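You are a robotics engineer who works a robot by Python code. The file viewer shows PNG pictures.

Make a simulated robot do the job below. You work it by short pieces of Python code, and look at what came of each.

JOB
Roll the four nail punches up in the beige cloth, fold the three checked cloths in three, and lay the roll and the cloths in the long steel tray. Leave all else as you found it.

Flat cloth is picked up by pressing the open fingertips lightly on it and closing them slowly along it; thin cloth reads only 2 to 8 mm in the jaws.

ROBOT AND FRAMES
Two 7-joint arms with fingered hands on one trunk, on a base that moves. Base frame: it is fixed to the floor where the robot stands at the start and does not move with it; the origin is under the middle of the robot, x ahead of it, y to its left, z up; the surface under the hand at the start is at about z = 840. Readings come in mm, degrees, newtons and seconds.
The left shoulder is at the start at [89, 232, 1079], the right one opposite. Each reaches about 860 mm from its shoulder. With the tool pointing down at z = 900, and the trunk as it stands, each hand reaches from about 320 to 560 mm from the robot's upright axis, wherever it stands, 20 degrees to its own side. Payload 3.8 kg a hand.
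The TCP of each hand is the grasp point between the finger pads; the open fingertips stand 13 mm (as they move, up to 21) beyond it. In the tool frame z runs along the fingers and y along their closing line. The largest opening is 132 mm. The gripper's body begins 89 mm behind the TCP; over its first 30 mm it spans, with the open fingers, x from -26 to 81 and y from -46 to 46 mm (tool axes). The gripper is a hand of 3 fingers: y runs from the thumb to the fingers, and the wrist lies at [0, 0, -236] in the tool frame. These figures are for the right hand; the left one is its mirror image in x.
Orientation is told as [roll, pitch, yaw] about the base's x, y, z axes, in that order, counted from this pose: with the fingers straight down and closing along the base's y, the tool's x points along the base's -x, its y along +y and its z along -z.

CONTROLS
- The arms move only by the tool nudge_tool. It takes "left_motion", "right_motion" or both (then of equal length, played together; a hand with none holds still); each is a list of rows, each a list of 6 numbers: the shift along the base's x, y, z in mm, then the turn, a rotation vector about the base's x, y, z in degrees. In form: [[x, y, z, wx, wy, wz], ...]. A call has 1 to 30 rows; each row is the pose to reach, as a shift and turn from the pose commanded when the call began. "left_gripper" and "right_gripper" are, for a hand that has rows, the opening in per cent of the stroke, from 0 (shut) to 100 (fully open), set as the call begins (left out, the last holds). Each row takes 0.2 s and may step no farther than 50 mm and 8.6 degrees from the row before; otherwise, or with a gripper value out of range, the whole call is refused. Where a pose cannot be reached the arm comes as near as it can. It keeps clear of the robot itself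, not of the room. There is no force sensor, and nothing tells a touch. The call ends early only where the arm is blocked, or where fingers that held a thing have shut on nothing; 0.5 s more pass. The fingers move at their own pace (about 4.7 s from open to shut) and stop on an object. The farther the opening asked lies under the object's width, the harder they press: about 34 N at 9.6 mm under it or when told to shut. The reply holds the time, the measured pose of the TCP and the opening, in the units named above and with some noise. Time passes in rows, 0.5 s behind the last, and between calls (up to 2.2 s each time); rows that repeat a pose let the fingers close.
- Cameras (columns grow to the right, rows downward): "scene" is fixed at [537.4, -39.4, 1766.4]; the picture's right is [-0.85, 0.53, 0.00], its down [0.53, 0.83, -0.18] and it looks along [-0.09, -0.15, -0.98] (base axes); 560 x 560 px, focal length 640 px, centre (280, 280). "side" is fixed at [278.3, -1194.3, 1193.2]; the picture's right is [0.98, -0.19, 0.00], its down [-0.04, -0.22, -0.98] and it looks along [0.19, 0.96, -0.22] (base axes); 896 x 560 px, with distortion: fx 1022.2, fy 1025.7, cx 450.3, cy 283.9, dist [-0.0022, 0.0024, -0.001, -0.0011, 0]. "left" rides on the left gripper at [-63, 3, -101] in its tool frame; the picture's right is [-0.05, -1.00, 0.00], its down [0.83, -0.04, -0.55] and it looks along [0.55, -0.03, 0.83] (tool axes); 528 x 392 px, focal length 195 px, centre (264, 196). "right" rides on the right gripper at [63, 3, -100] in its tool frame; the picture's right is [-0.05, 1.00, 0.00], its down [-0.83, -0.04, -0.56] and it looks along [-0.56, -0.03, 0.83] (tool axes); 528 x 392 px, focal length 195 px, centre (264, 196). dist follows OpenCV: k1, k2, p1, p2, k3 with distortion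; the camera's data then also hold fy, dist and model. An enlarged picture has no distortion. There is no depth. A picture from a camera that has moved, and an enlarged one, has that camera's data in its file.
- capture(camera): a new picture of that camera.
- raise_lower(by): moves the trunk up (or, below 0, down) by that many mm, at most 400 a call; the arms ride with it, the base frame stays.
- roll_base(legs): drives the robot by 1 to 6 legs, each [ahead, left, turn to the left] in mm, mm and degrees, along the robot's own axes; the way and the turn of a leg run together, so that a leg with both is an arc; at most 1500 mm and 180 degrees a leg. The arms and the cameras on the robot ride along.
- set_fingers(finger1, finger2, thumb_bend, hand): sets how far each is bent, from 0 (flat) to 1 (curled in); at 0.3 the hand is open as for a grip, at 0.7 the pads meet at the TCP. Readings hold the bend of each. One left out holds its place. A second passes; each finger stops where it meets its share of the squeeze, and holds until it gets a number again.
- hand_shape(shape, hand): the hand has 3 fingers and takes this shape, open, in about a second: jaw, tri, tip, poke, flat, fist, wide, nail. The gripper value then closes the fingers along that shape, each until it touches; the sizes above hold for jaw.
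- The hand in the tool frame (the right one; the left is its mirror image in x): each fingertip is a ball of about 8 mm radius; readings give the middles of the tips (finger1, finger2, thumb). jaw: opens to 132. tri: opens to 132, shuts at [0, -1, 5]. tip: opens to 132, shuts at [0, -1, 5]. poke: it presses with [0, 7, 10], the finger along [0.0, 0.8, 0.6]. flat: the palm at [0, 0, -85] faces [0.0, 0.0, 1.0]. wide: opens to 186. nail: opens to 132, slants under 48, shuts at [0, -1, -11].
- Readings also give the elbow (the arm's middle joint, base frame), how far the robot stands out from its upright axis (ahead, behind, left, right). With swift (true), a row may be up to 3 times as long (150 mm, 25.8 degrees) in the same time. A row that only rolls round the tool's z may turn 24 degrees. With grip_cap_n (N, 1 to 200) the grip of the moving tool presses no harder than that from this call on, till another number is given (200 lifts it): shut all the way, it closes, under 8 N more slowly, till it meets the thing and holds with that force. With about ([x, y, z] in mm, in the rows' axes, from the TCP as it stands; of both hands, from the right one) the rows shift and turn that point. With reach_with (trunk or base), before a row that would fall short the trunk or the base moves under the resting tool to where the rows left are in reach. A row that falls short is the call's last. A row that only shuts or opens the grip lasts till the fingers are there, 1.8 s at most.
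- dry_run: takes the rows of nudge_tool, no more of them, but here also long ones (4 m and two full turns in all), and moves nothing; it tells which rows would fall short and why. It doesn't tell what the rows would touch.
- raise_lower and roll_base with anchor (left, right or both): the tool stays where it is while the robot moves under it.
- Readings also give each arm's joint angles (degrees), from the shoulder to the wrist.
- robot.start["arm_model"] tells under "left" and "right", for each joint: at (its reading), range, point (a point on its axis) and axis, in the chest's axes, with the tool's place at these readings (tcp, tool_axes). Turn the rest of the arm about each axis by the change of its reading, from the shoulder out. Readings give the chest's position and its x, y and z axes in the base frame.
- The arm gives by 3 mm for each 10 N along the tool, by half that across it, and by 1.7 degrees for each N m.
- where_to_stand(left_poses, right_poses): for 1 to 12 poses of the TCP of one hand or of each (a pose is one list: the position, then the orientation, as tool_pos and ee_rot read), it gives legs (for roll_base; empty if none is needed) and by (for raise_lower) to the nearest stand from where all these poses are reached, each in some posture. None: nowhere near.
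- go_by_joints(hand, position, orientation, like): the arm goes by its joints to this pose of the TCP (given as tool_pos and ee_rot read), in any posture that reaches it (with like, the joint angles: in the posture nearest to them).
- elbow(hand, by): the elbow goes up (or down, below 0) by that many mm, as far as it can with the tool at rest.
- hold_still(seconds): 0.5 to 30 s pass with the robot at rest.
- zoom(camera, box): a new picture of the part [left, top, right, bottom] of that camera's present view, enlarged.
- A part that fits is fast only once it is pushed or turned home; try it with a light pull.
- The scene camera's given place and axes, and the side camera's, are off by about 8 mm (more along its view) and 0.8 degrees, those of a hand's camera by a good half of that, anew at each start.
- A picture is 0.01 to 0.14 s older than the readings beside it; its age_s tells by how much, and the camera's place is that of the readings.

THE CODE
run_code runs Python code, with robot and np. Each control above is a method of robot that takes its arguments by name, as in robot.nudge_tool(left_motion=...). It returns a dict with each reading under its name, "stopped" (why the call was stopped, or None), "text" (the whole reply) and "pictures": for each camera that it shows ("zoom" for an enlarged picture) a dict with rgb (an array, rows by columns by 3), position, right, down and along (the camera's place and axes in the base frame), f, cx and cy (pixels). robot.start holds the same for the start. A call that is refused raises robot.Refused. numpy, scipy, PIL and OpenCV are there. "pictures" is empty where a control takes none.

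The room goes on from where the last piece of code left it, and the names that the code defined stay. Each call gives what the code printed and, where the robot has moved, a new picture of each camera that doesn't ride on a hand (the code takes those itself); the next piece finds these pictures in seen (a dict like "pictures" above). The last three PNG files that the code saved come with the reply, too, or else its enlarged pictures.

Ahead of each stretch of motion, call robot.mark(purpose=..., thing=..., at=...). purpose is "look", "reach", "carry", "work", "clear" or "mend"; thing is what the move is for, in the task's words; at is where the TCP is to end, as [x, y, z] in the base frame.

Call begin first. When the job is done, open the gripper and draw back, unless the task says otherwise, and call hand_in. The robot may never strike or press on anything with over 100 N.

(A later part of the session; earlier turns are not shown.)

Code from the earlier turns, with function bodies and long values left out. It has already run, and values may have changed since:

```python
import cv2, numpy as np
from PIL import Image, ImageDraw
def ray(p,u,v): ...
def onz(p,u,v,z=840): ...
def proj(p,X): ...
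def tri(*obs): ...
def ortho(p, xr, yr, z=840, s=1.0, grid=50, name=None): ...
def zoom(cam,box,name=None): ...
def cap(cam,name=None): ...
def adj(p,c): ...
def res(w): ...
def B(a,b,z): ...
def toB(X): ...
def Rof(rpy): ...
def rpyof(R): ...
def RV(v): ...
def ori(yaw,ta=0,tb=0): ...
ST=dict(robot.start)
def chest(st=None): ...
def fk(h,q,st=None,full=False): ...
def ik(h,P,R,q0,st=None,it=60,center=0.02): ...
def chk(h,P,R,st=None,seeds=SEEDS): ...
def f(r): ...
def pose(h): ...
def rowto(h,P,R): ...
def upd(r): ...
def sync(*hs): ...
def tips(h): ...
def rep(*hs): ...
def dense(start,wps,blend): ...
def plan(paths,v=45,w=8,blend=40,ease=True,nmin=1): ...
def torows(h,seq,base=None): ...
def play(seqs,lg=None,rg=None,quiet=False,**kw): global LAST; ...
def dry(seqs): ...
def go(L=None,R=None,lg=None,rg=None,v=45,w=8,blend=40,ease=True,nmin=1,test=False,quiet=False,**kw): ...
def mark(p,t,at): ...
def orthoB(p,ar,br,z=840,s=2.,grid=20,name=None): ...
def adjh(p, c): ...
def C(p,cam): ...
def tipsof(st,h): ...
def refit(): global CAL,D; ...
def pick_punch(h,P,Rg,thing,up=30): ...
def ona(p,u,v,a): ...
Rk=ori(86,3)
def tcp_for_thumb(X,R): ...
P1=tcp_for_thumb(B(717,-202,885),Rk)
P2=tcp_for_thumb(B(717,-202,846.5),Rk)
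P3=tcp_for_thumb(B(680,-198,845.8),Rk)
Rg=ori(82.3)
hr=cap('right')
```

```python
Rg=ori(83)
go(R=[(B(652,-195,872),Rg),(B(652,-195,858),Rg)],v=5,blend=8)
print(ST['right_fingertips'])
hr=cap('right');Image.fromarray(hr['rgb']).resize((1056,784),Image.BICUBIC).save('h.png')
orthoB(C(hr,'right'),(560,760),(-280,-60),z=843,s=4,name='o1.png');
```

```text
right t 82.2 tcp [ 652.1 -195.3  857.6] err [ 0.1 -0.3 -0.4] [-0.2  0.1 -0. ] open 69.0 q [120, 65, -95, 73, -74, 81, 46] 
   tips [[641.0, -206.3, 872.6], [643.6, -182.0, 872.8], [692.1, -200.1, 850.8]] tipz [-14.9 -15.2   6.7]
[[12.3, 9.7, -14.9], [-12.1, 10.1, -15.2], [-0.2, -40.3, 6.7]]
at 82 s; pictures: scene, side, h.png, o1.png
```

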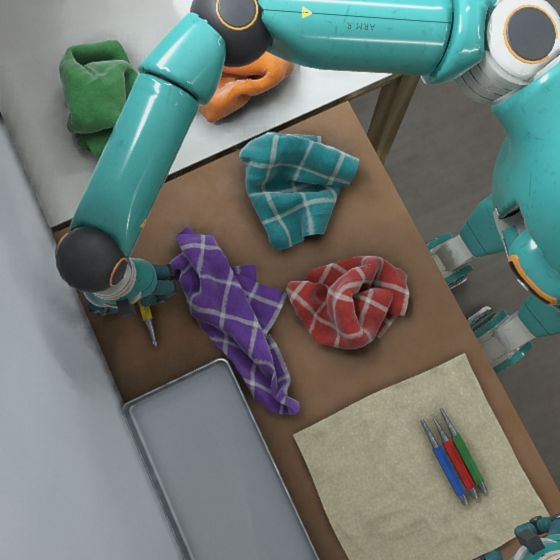

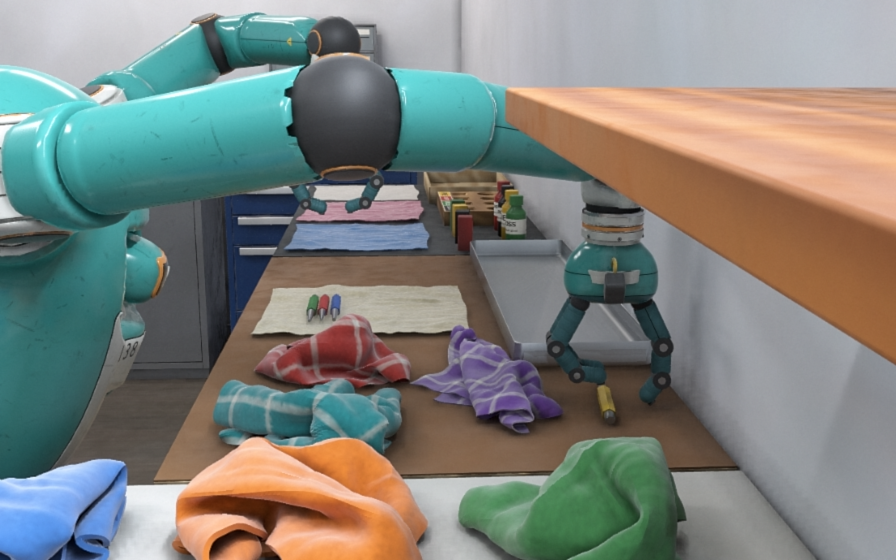

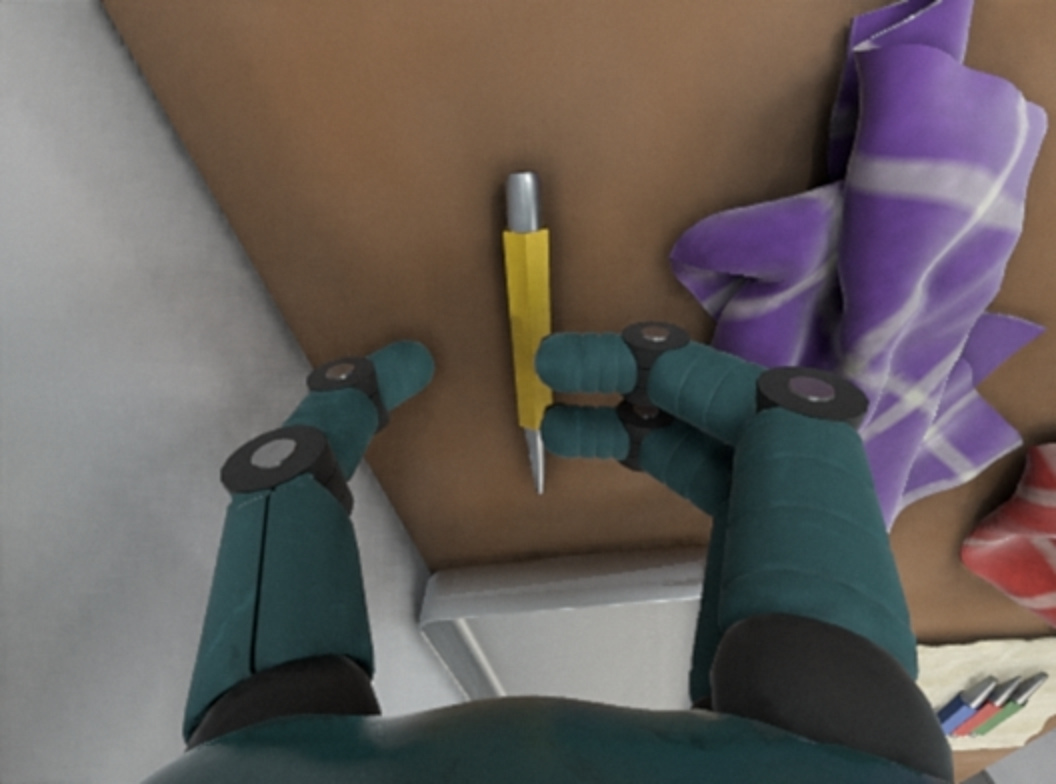

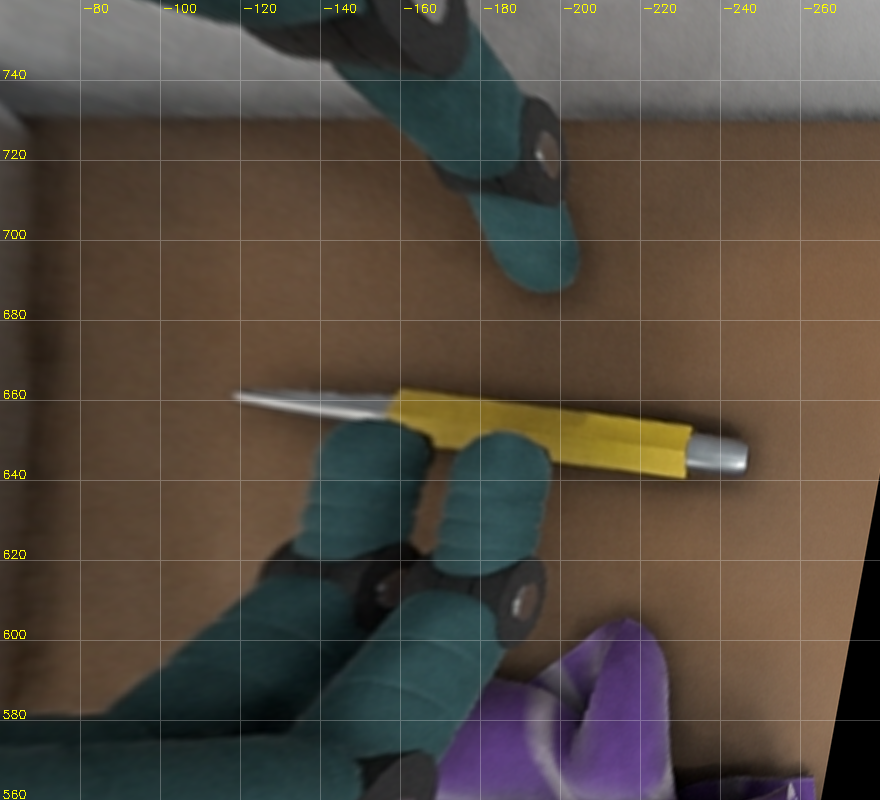

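```python
mark('mend','yellow nail punch',B(640,-194,890))
go(R=[(B(640,-194,890),Rg)],v=12,rg=85,nmin=6)
print(ST['right_fingertips'])
```

```text
right t 83.9 tcp [ 639.9 -194.3  890. ] err [-0.1 -0.3  0. ] [-0.2  0.1 -0. ] open 83.3 q [123, 67, -94, 76, -73, 84, 48] 
   tips [[589.2, -199.9, 884.5], [592.0, -176.4, 885.1], [691.4, -200.7, 886.3]] tipz [5.6 4.9 3.6]
[[11.7, 49.6, 5.6], [-11.9, 49.7, 4.9], [0.1, -51.9, 3.6]]
at 84 s; pictures: scene, side
```

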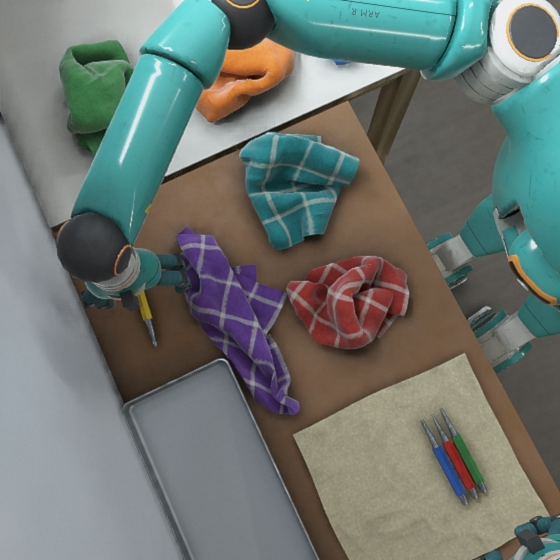

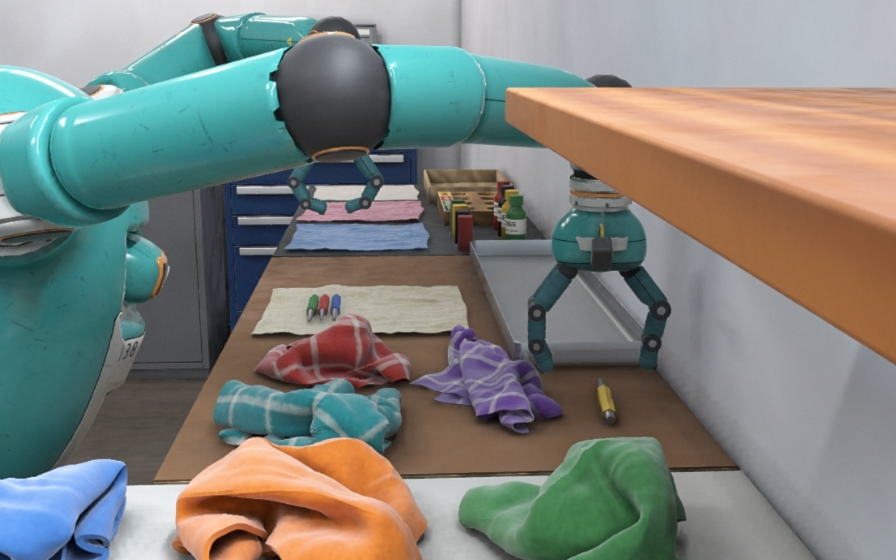

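```python
mark('reach','yellow nail punch',B(652,-195,834))
go(R=[(B(652,-195,876),Rg),(B(652,-195,862),Rg)],rg=24,v=4,blend=8)
print(ST['right_fingertips'])
hr=cap('right');Image.fromarray(hr['rgb']).resize((1056,784),Image.BICUBIC).save('h.png')
```

```text
right t 86.1 tcp [ 652.1 -195.1  862. ] err [ 0.1 -0.1  0. ] [-0.2  0.1 -0. ] open 23.1 q [120, 65, -94, 73, -74, 81, 46] 
   tips [[632.5, -204.9, 872.2], [633.9, -180.8, 872.3], [673.1, -197.7, 874.6]] tipz [-10.1 -10.3 -12.6]
[[12.1, 18.3, -10.1], [-12.0, 19.8, -10.3], [0.0, -21.2, -12.6]]
at 86 s; pictures: scene, side, h.png
```

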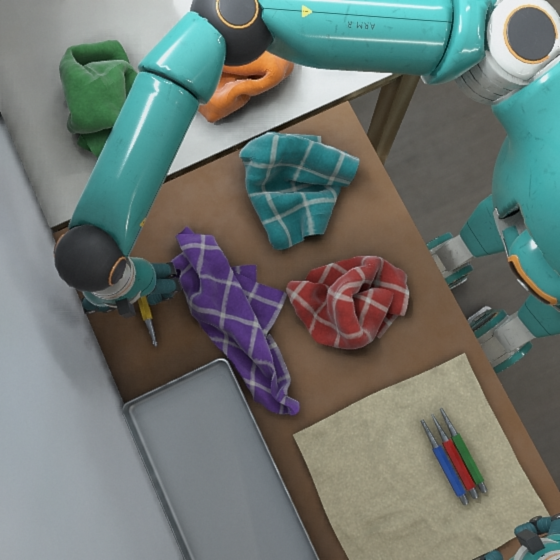

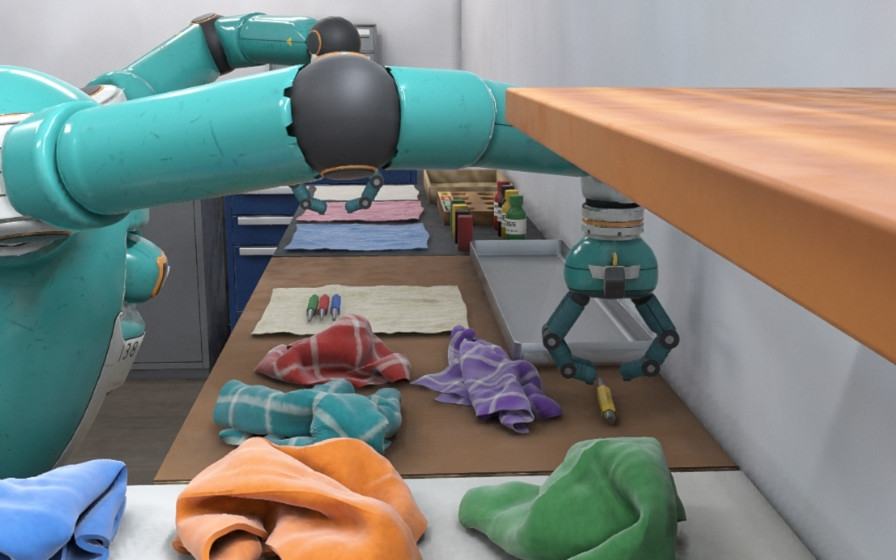

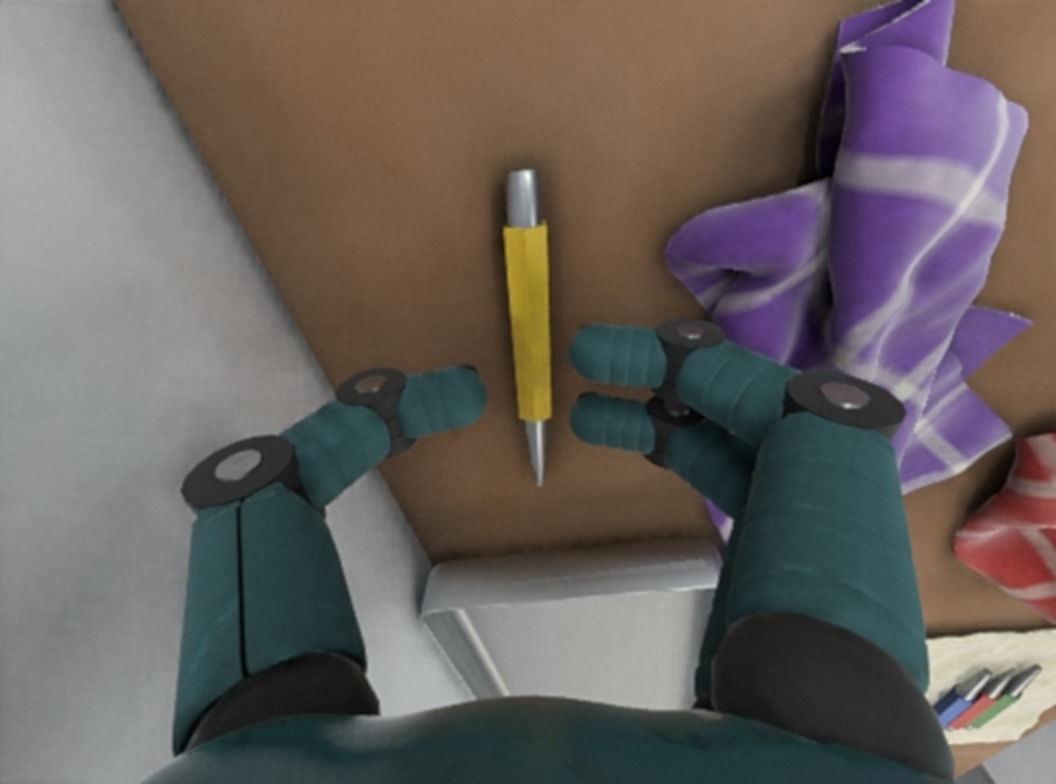

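```python
Rg=ori(83,1.5);P=B(651,-195.5,834.3)
go(R=[(P,Rg)],v=14)
```

```text
right t 87.3 tcp [ 650.5 -196.   834. ] err [-0.5 -0.5 -0.3] [-0.2 -0.2 -0. ] open 23.1 q [117, 64, -94, 72, -74, 80, 46] 
   tips [[631.1, -205.8, 844.6], [632.5, -181.7, 844.7], [671.8, -198.6, 846.1]] tipz [-10.1 -10.3 -12.6]
at 87 s; pictures: scene, side
```

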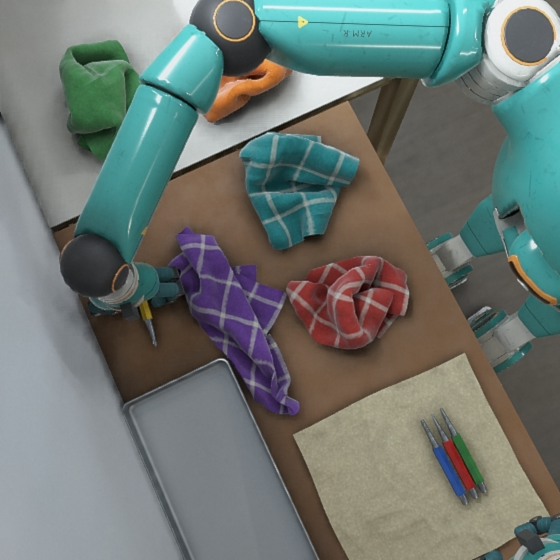

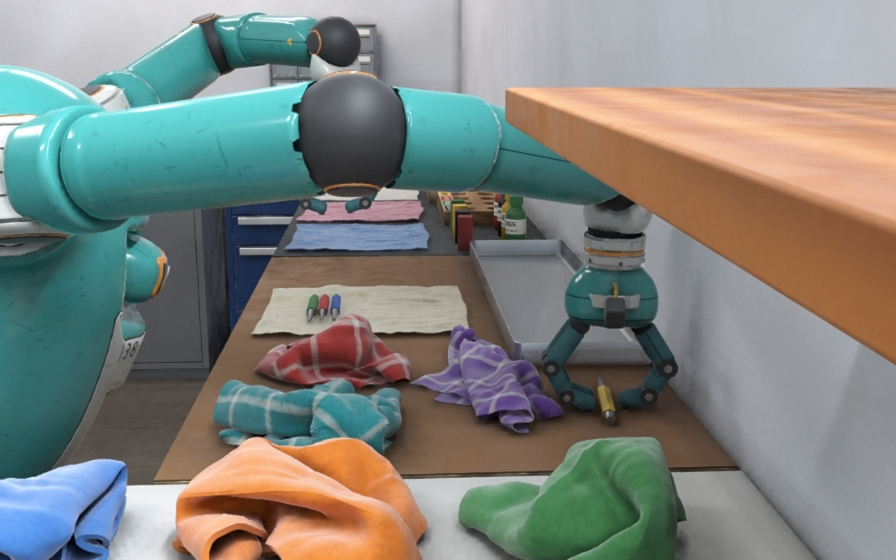

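```python
P=B(651,-195.5,832.3)
play({'right':[(P,Rg)]})
e=ST['right_tool_pos'][2]-P[2]
if e<0.2:
    P=P-[0,0,1.5];play({'right':[(P,Rg)]})
play({'right':[(P,Rg)]*4},rg=0,grip_cap_n=6)
mark('carry','yellow nail punch',B(382,209,850))
play({'right':[(P+[0,0,dz],Rg) for dz in(6,14,22,30)]})
hr=cap('right');Image.fromarray(hr['rgb']).resize((1056,784),Image.BICUBIC).save('h.png')
print(LAST['text'])
```

```text
right t 87.6 tcp [ 651.  -195.9  833.2] err [-0.  -0.4  0.9] [-0.2 -0.3 -0. ] open 23.2 q [117, 64, -94, 72, -74, 80, 46] 
   tips [[631.5, -205.6, 843.7], [633.0, -181.5, 843.8], [672.3, -198.4, 845.4]] tipz [-10.1 -10.3 -12.6]
right t 89.4 tcp [ 650.6 -195.6  832.5] err [-0.4 -0.1  0.2] [-0.   0.1 -0. ] open 10.9 q [117, 63, -94, 71, -74, 80, 45] 
   tips [[637.5, -205.8, 843.7], [640.7, -182.5, 843.6], [665.7, -197.3, 845.3]] tipz [-10.8 -10.8 -13.2]
right t 90.7 tcp [ 651.1 -195.9  863. ] err [ 0.1 -0.4  0.7] [ 0.   0.2 -0. ] open 7.3 q [121, 64, -96, 71, -72, 82, 45] 
   tips [[640.0, -206.8, 874.3], [641.6, -182.6, 873.9], [665.3, -197.7, 874.3]] tipz [-11.  -10.6 -11.7]
t: 90.7
left_tool_pos: [404.8, 250.6, 960.5]
left_ee_rot: [0.3, -0.1, 82.8]
left_opening: 23.5
left_shape: nail
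left_bend: [0.68, 0.68, 0.51]
left_fingertips: [[-12.5, 21.1, -11.1], [11.8, 19.8, -10.8], [-0.9, -21.6, -11.8]]
left_joint angles: [135.9, 91.7, -89.7, 125.2, -66.9, 89.2, 53.8]
left_elbow: [238.0, 497.9, 1190.9]
right_tool_pos: [620.9, -277.0, 863.0]
right_ee_rot: [1.7, 0.2, 75.7]
right_opening: 7.3
right_shape: nail
right_bend: [0.73, 0.73, 0.57]
right_fingertips: [[12.2, 10.0, -11.0], [-12.0, 11.3, -10.6], [0.1, -14.0, -11.7]]
right_joint angles: [121.4, 64.1, -95.9, 70.9, -71.9, 82.1, 44.6]
right_elbow: [358.0, -403.1, 1137.9]
right joints allow a turn about the tool's z of: [130.0, -210.0]
trunk travel left (down, up): [-366.0, 116.0]
robot x, y, heading: [0.9, 0.3, -0.2]
stands out: [690.0, 280.0, 570.0, 480.0]
chest position: [43.5, -0.1, 1065.1]
chest axes: [[0.8857, 0.0, -0.4643], [0.0, 1.0, 0.0], [0.4643, 0.0, 0.8857]]
at 91 s; pictures: scene, side, h.png
```

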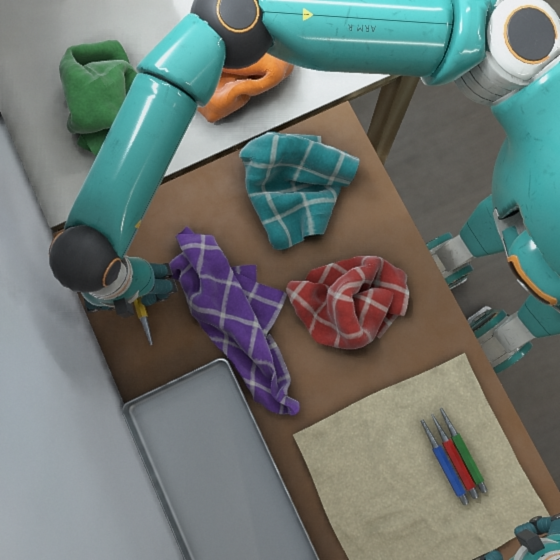

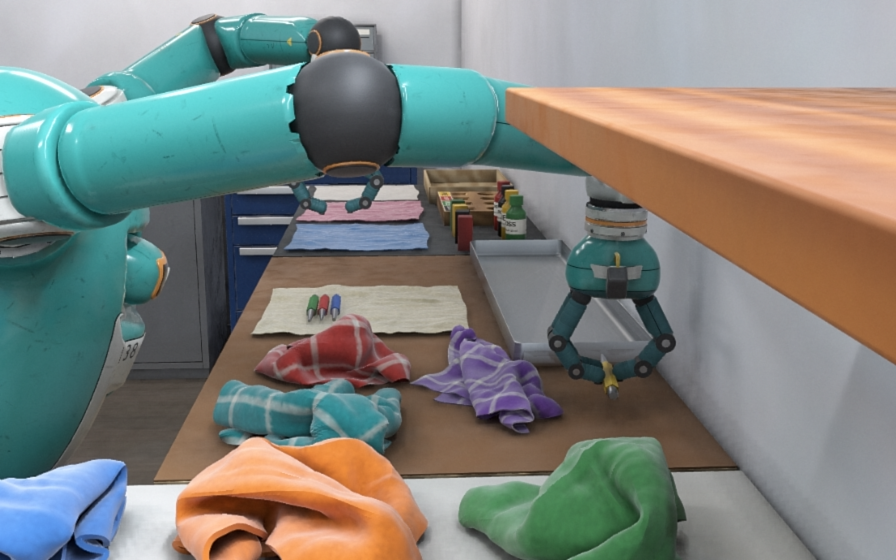

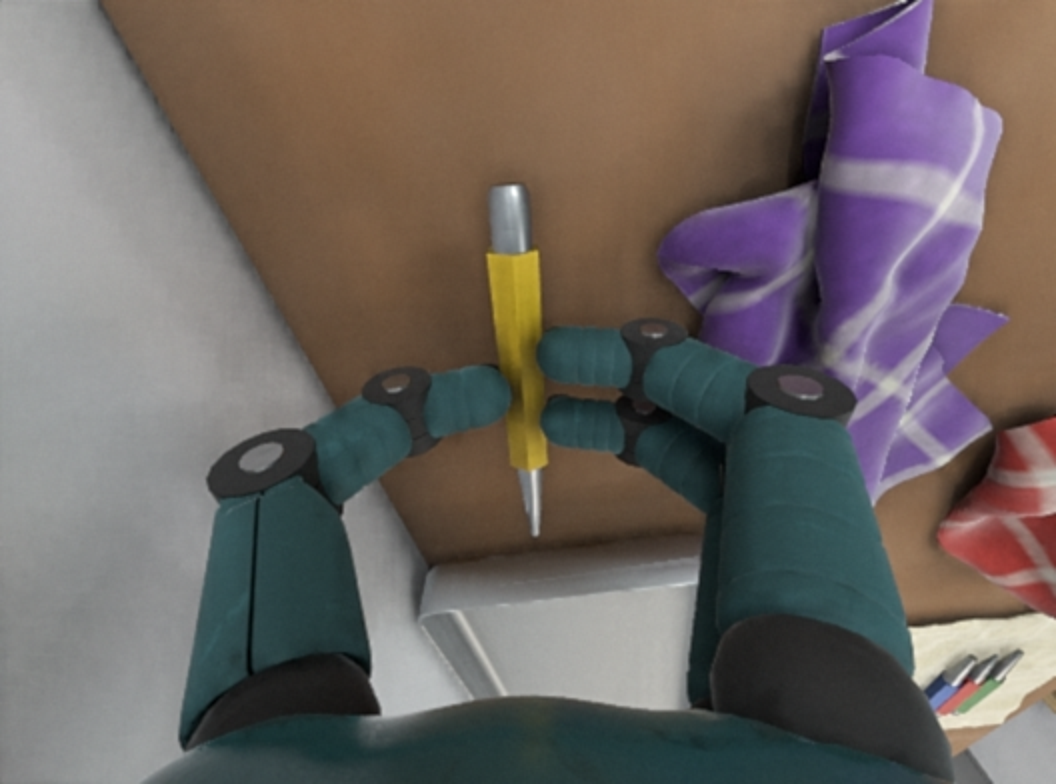

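```python
mark('carry','yellow nail punch',B(382,209,850))
go(R=[(B(640,-190,935),Rg),(np.array([450.,-60,950]),Rof([0,0,89]))],v=40,blend=40)
def base_to(a,b,hd=-7.3,**kw):
    x,y,h=ST['robot x, y, heading'];T=B(a,b,0)[:2]-[x,y];dh=hd-h
    m=np.radians(h+dh/2);leg=[float(T@[np.cos(m),np.sin(m)]),float(T@[-np.sin(m),np.cos(m)]),float(dh)]
    r=robot.roll_base(legs=[leg],**kw);upd(r);sync();print(leg,r['stopped'],toB(list(ST['robot x, y, heading'][:2])+[0]),ST['robot x, y, heading']);rep()
base_to(-40,206)
hr=cap('right');Image.fromarray(hr['rgb']).resize((1056,784),Image.BICUBIC).save('h.png')
orthoB(C(hr,'right'),(240,480),(60,360),z=846,s=3,name='o1.png');
```

```text
right t 93.1 tcp [453.1  -2.4 950.4] err [-0.9 -0.1  0.4] [ 0.  -0.1  0.1] open 7.2 q [137, 56, -89, 108, -67, 83, 80] 
   tips [[443.8, -15.4, 960.9], [440.5, 8.2, 961.0], [467.0, -1.0, 962.1]] tipz [-10.5 -10.6 -11.7]
[-28.046269890276474, 207.72327718512506, -7.1] None [-45.6 204.7   0. ] [-19.2, 208.8, -7.1]
left t 95.5 tcp [362.2 454.6 960.2] err [0. 0. 0.] [0. 0. 0.] open 23.5 q [136, 92, -90, 125, -67, 89, 54] 
   tips [[342.8, 469.6, 971.4], [341.1, 445.3, 971.1], [383.8, 452.8, 971.9]] tipz [-11.1 -10.8 -11.8]
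right t 95.5 tcp [407.7 143.7 950. ] err [0. 0. 0.] [0. 0. 0.] open 7.2 q [137, 56, -89, 108, -67, 83, 79] 
   tips [[397.0, 132.0, 960.5], [396.6, 155.8, 960.6], [421.7, 143.4, 961.7]] tipz [-10.5 -10.6 -11.7]
at 96 s; pictures: scene, side, h.png, o1.png
```

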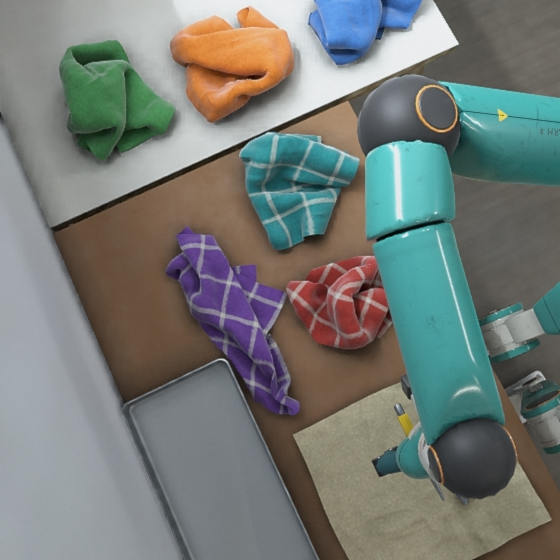

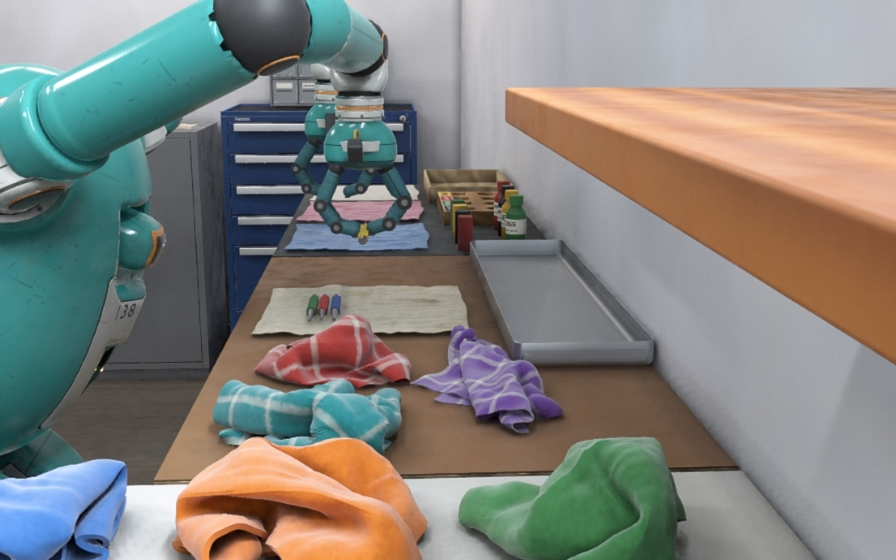

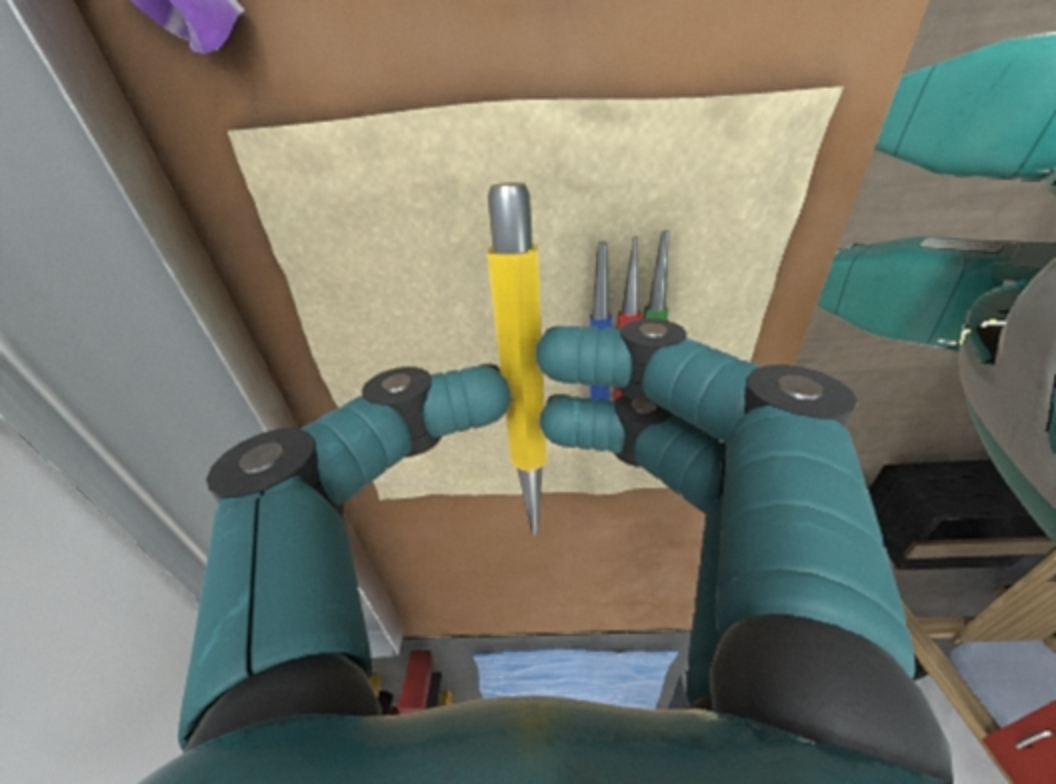

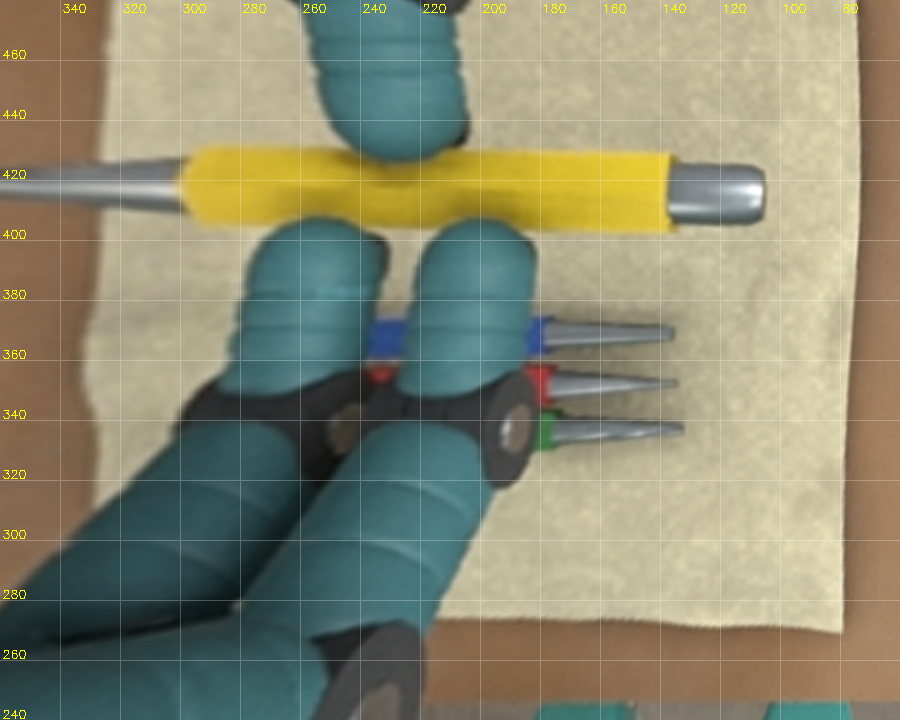

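```python
Rp=ori(89.5);P=B(358,208,851)
mark('carry','yellow nail punch',P)
go(R=[(B(360,206,895),Rp),(P,Rp)],v=22,blend=30)
hr=cap('right');Image.fromarray(hr['rgb']).resize((1056,784),Image.BICUBIC).save('h.png')
zoom('side',[250,250,390,340],'z2.png');
```

```text
right t 97.5 tcp [358.6 209.  851.5] err [0.6 1.  0.5] [ 0.1 -0.2 -0.3] open 6.5 q [132, 43, -93, 114, -78, 73, 96] 
   tips [[348.3, 197.5, 862.5], [349.2, 221.5, 861.4], [372.5, 208.6, 863.2]] tipz [-11.1  -9.9 -11.7]
at 98 s; pictures: scene, side, h.png, z2.png
```

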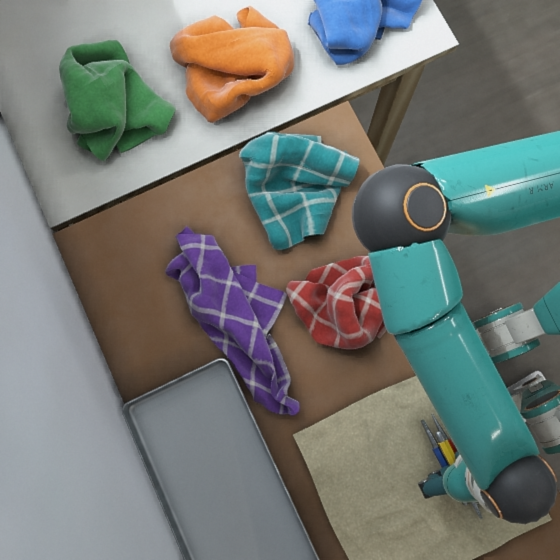

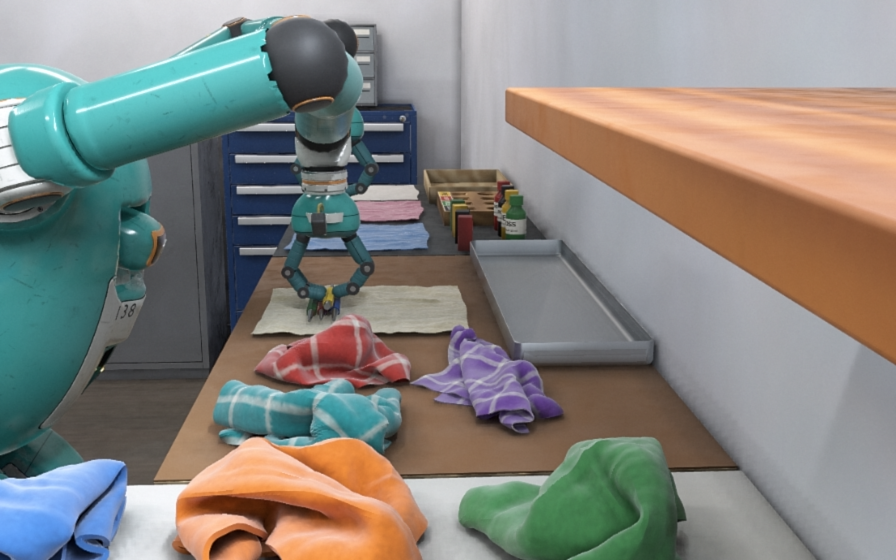

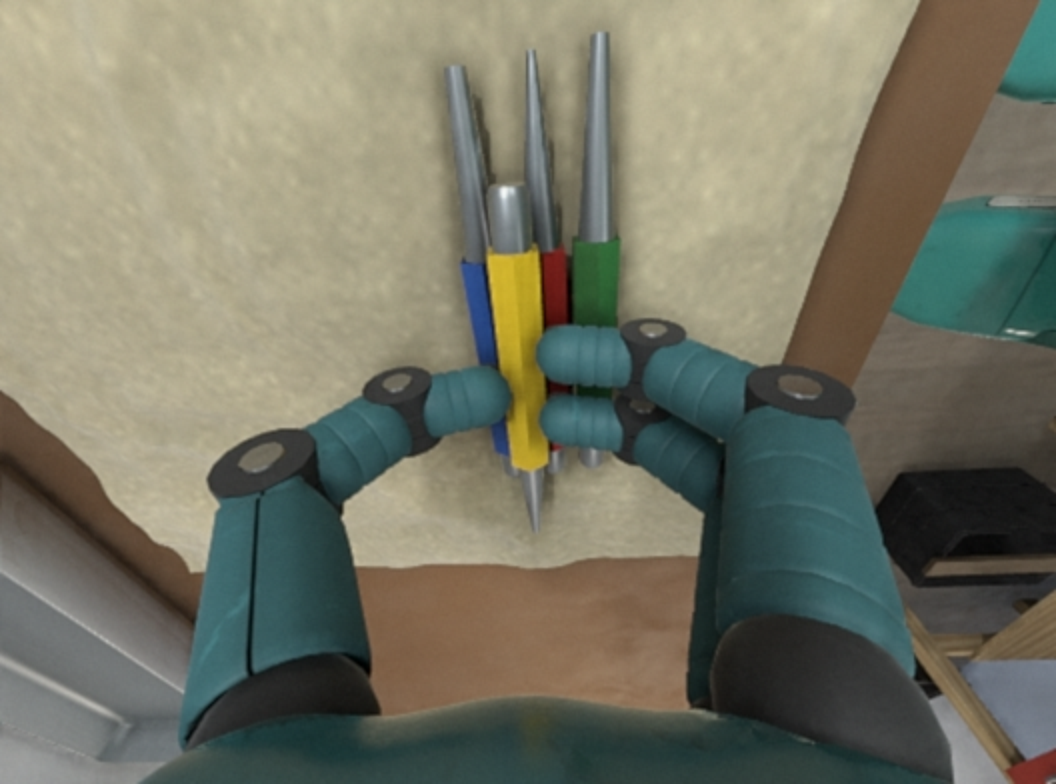

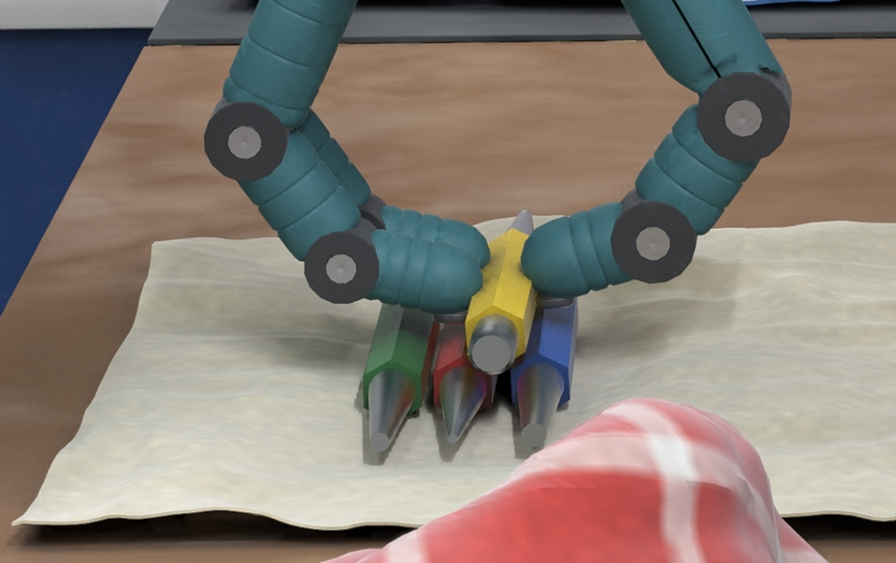

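```python
mark('clear','yellow nail punch',B(330,140,905))
play({'right':[(P,Rp)]*3},rg=26,quiet=True)
go(R=[(B(358,208,885),Rp),(B(325,140,920),ori(90))],L=[(B(320,320,935),ori(90))],blend=25,quiet=True)
upd(robot.hand_shape(shape='jaw',hand='right'));upd(robot.hand_shape(shape='jaw',hand='left'))
mark('reach','beige cloth, near edge',B(296,120,852))
go(R=[(B(296,120,885),ori(90))],L=[(B(299,292,890),ori(90))],lg=28,rg=28,v=7,grip_cap_n=25)
hr=cap('right');hl=cap('left')
a=orthoB(C(hr,'right'),(240,400),(60,360),z=838,s=3);b=orthoB(C(hl,'left'),(240,400),(60,360),z=844,s=3)
Image.fromarray(np.vstack([a,b])).save('o1.png')
zoom('side',[230,230,400,360],'z2.png');
```

```text
left t 105.0 tcp [298.8 292.4 890. ] err [-0.2  0.4  0. ] [-0.2  0.3 -0.1] open 25.9 q [135, 62, -91, 135, -74, 74, 97] 
   tips [[280.1, 304.7, 885.6], [279.7, 280.4, 885.1], [318.7, 292.4, 886.7]] tipz [4.5 5.  3.2]
right t 105.0 tcp [296.4 120.8 885.1] err [0.4 0.8 0.1] [ 0.1 -0.1 -0.3] open 26.9 q [135, 61, -91, 135, -75, 74, 100] 
   tips [[275.1, 108.7, 879.4], [275.0, 133.1, 880.7], [319.6, 121.0, 881.5]] tipz [5.6 4.4 3.6]
at 105 s; pictures: scene, side, o1.png, z2.png
```

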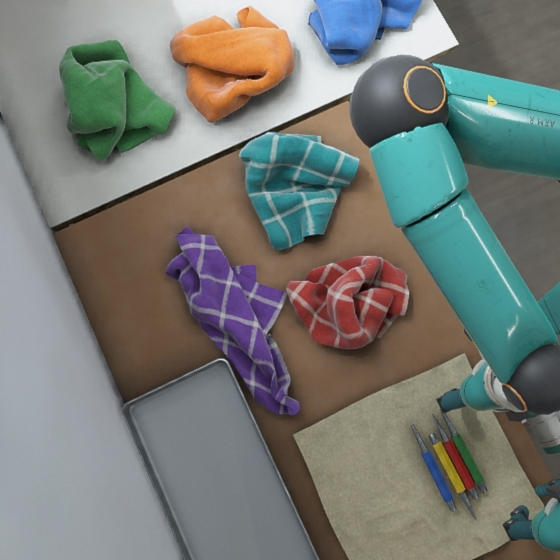

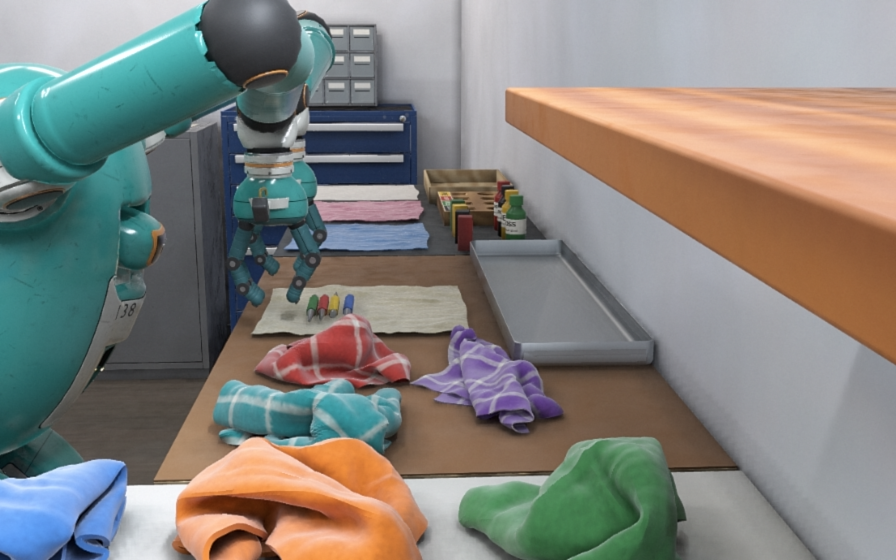

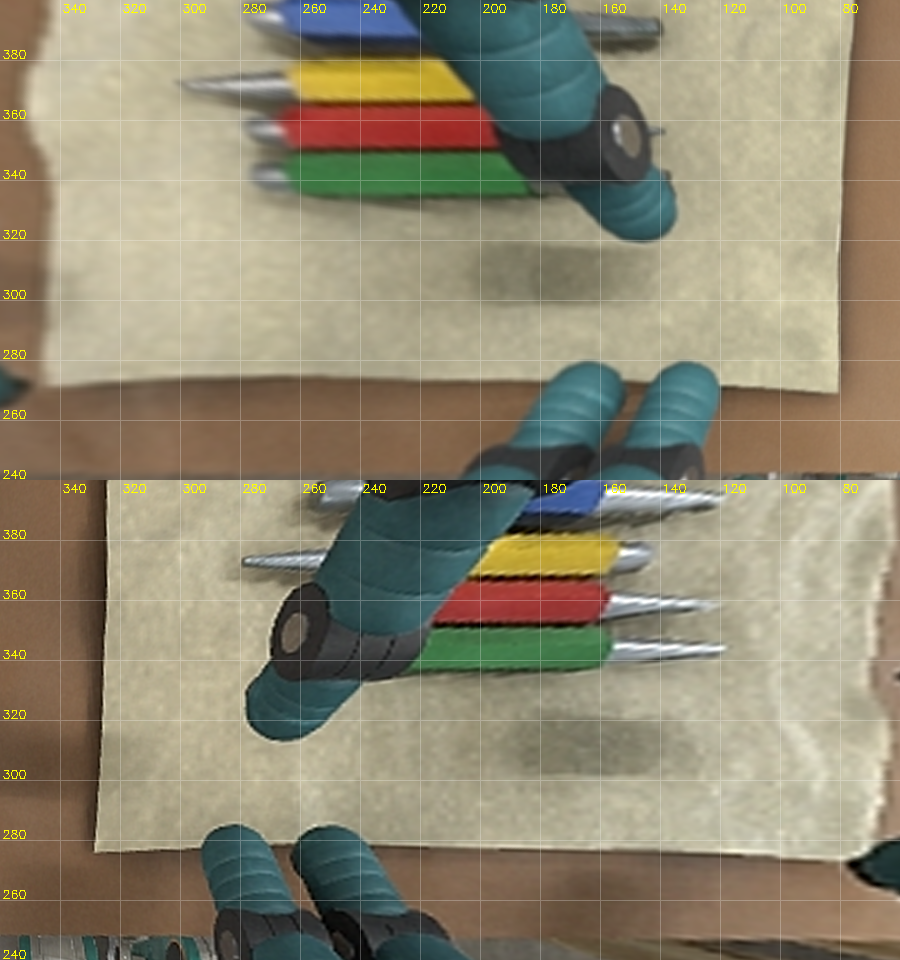

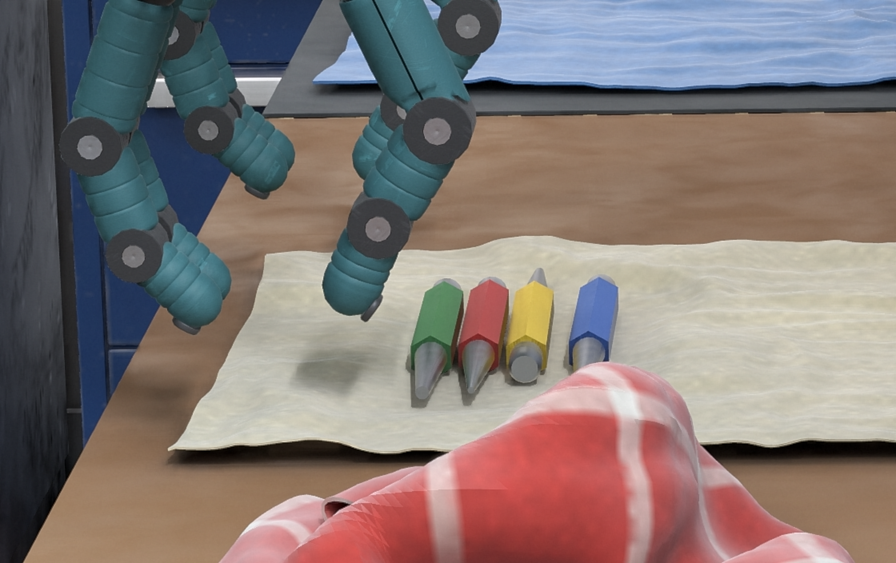

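```python
Rq=ori(90)
go(R=[(B(295,120,852),Rq)],L=[(B(301,292,856),Rq)],v=12)
zoom('side',[230,250,370,350],'z2.png');
```

```text
left t 106.5 tcp [301.6 292.1 857.3] err [0.6 0.1 1.3] [-0.2  0.   0. ] open 28.5 q [133, 60, -95, 135, -80, 71, 99] 
   tips [[280.0, 304.2, 852.4], [280.0, 280.3, 852.5], [325.0, 291.6, 853.0]] tipz [4.9 4.8 4.3]
right t 106.5 tcp [295.3 120.9 853. ] err [0.3 0.9 1. ] [ 0.1 -0.2 -0.3] open 27.1 q [131, 59, -94, 136, -81, 72, 102] 
   tips [[274.0, 108.7, 847.3], [273.9, 133.1, 848.5], [318.4, 121.1, 849.5]] tipz [5.6 4.4 3.6]
at 106 s; pictures: scene, side, z2.png
```

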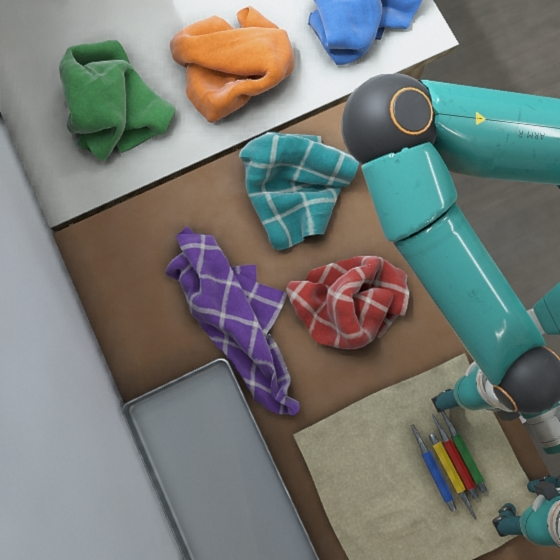

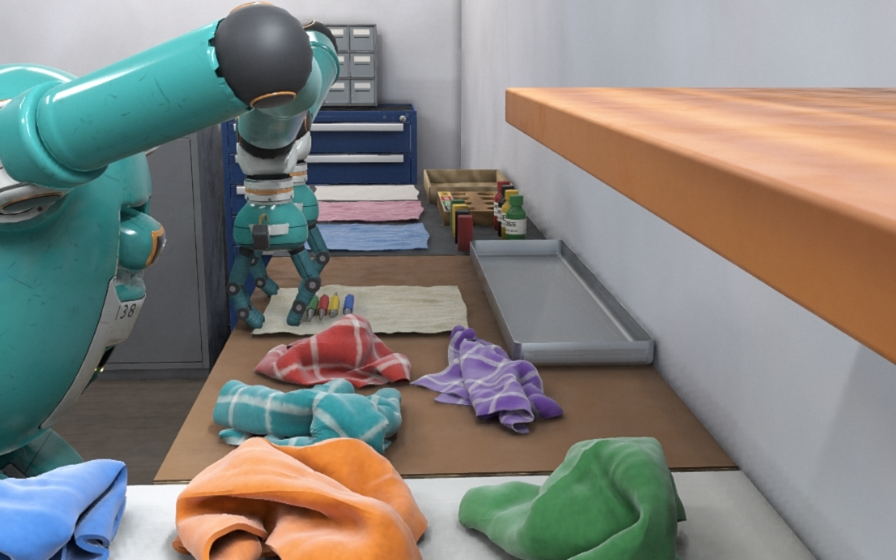

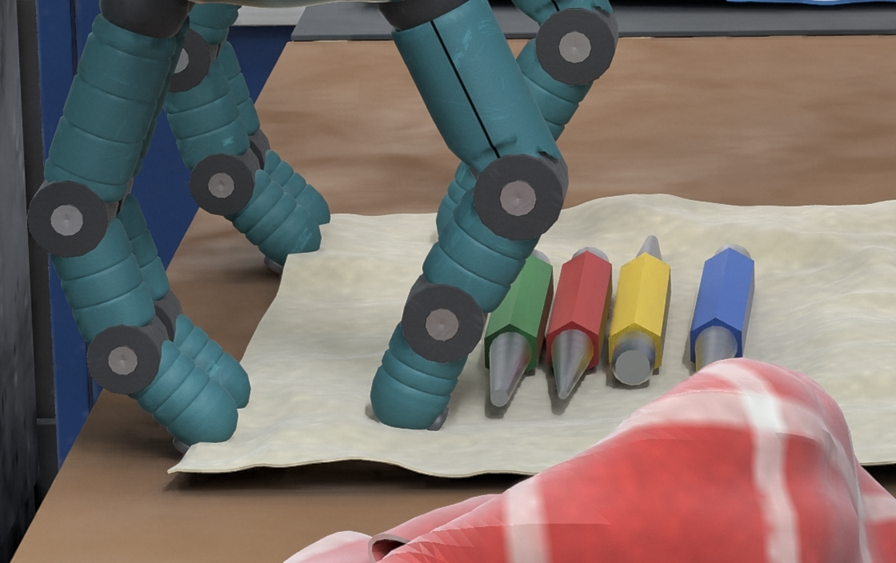

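```python
seq={'right':[(B(295+d,120,851.3),Rq) for d in(3,6,9,12,15,17,17)],'left':[(B(301+d,292,855.5),Rq) for d in(3,6,9,12,15,17,17)]}
play(seq,lg=0,rg=0,grip_cap_n=25)
hr=cap('right');hl=cap('left')
Image.fromarray(np.hstack([hl['rgb'][80:320,130:400],hr['rgb'][80:320,130:400]])).resize((1350,600),Image.BICUBIC).save('h.png')
zoom('side',[230,250,370,350],'z2.png');
```

```text
right t 108.4 tcp [311.5 121.1 853.4] err [-0.5  1.1  2.1] [ 0.1 -0.1 -0.3] open 0.0 q [132, 59, -95, 133, -80, 71, 99] 
   tips [[304.9, 108.8, 847.5], [305.5, 133.2, 847.9], [317.8, 121.0, 848.3]] tipz [5.9 5.5 5.1]
left t 108.4 tcp [317.8 291.9 857.9] err [-0.2 -0.1  2.4] [-0.3  0.  -0.1] open 0.0 q [132, 61, -95, 132, -80, 71, 96] 
   tips [[311.6, 303.8, 851.7], [313.2, 280.2, 851.8], [324.8, 291.4, 853.1]] tipz [6.1 6.2 4.8]
at 109 s; pictures: scene, side, h.png, z2.png
```

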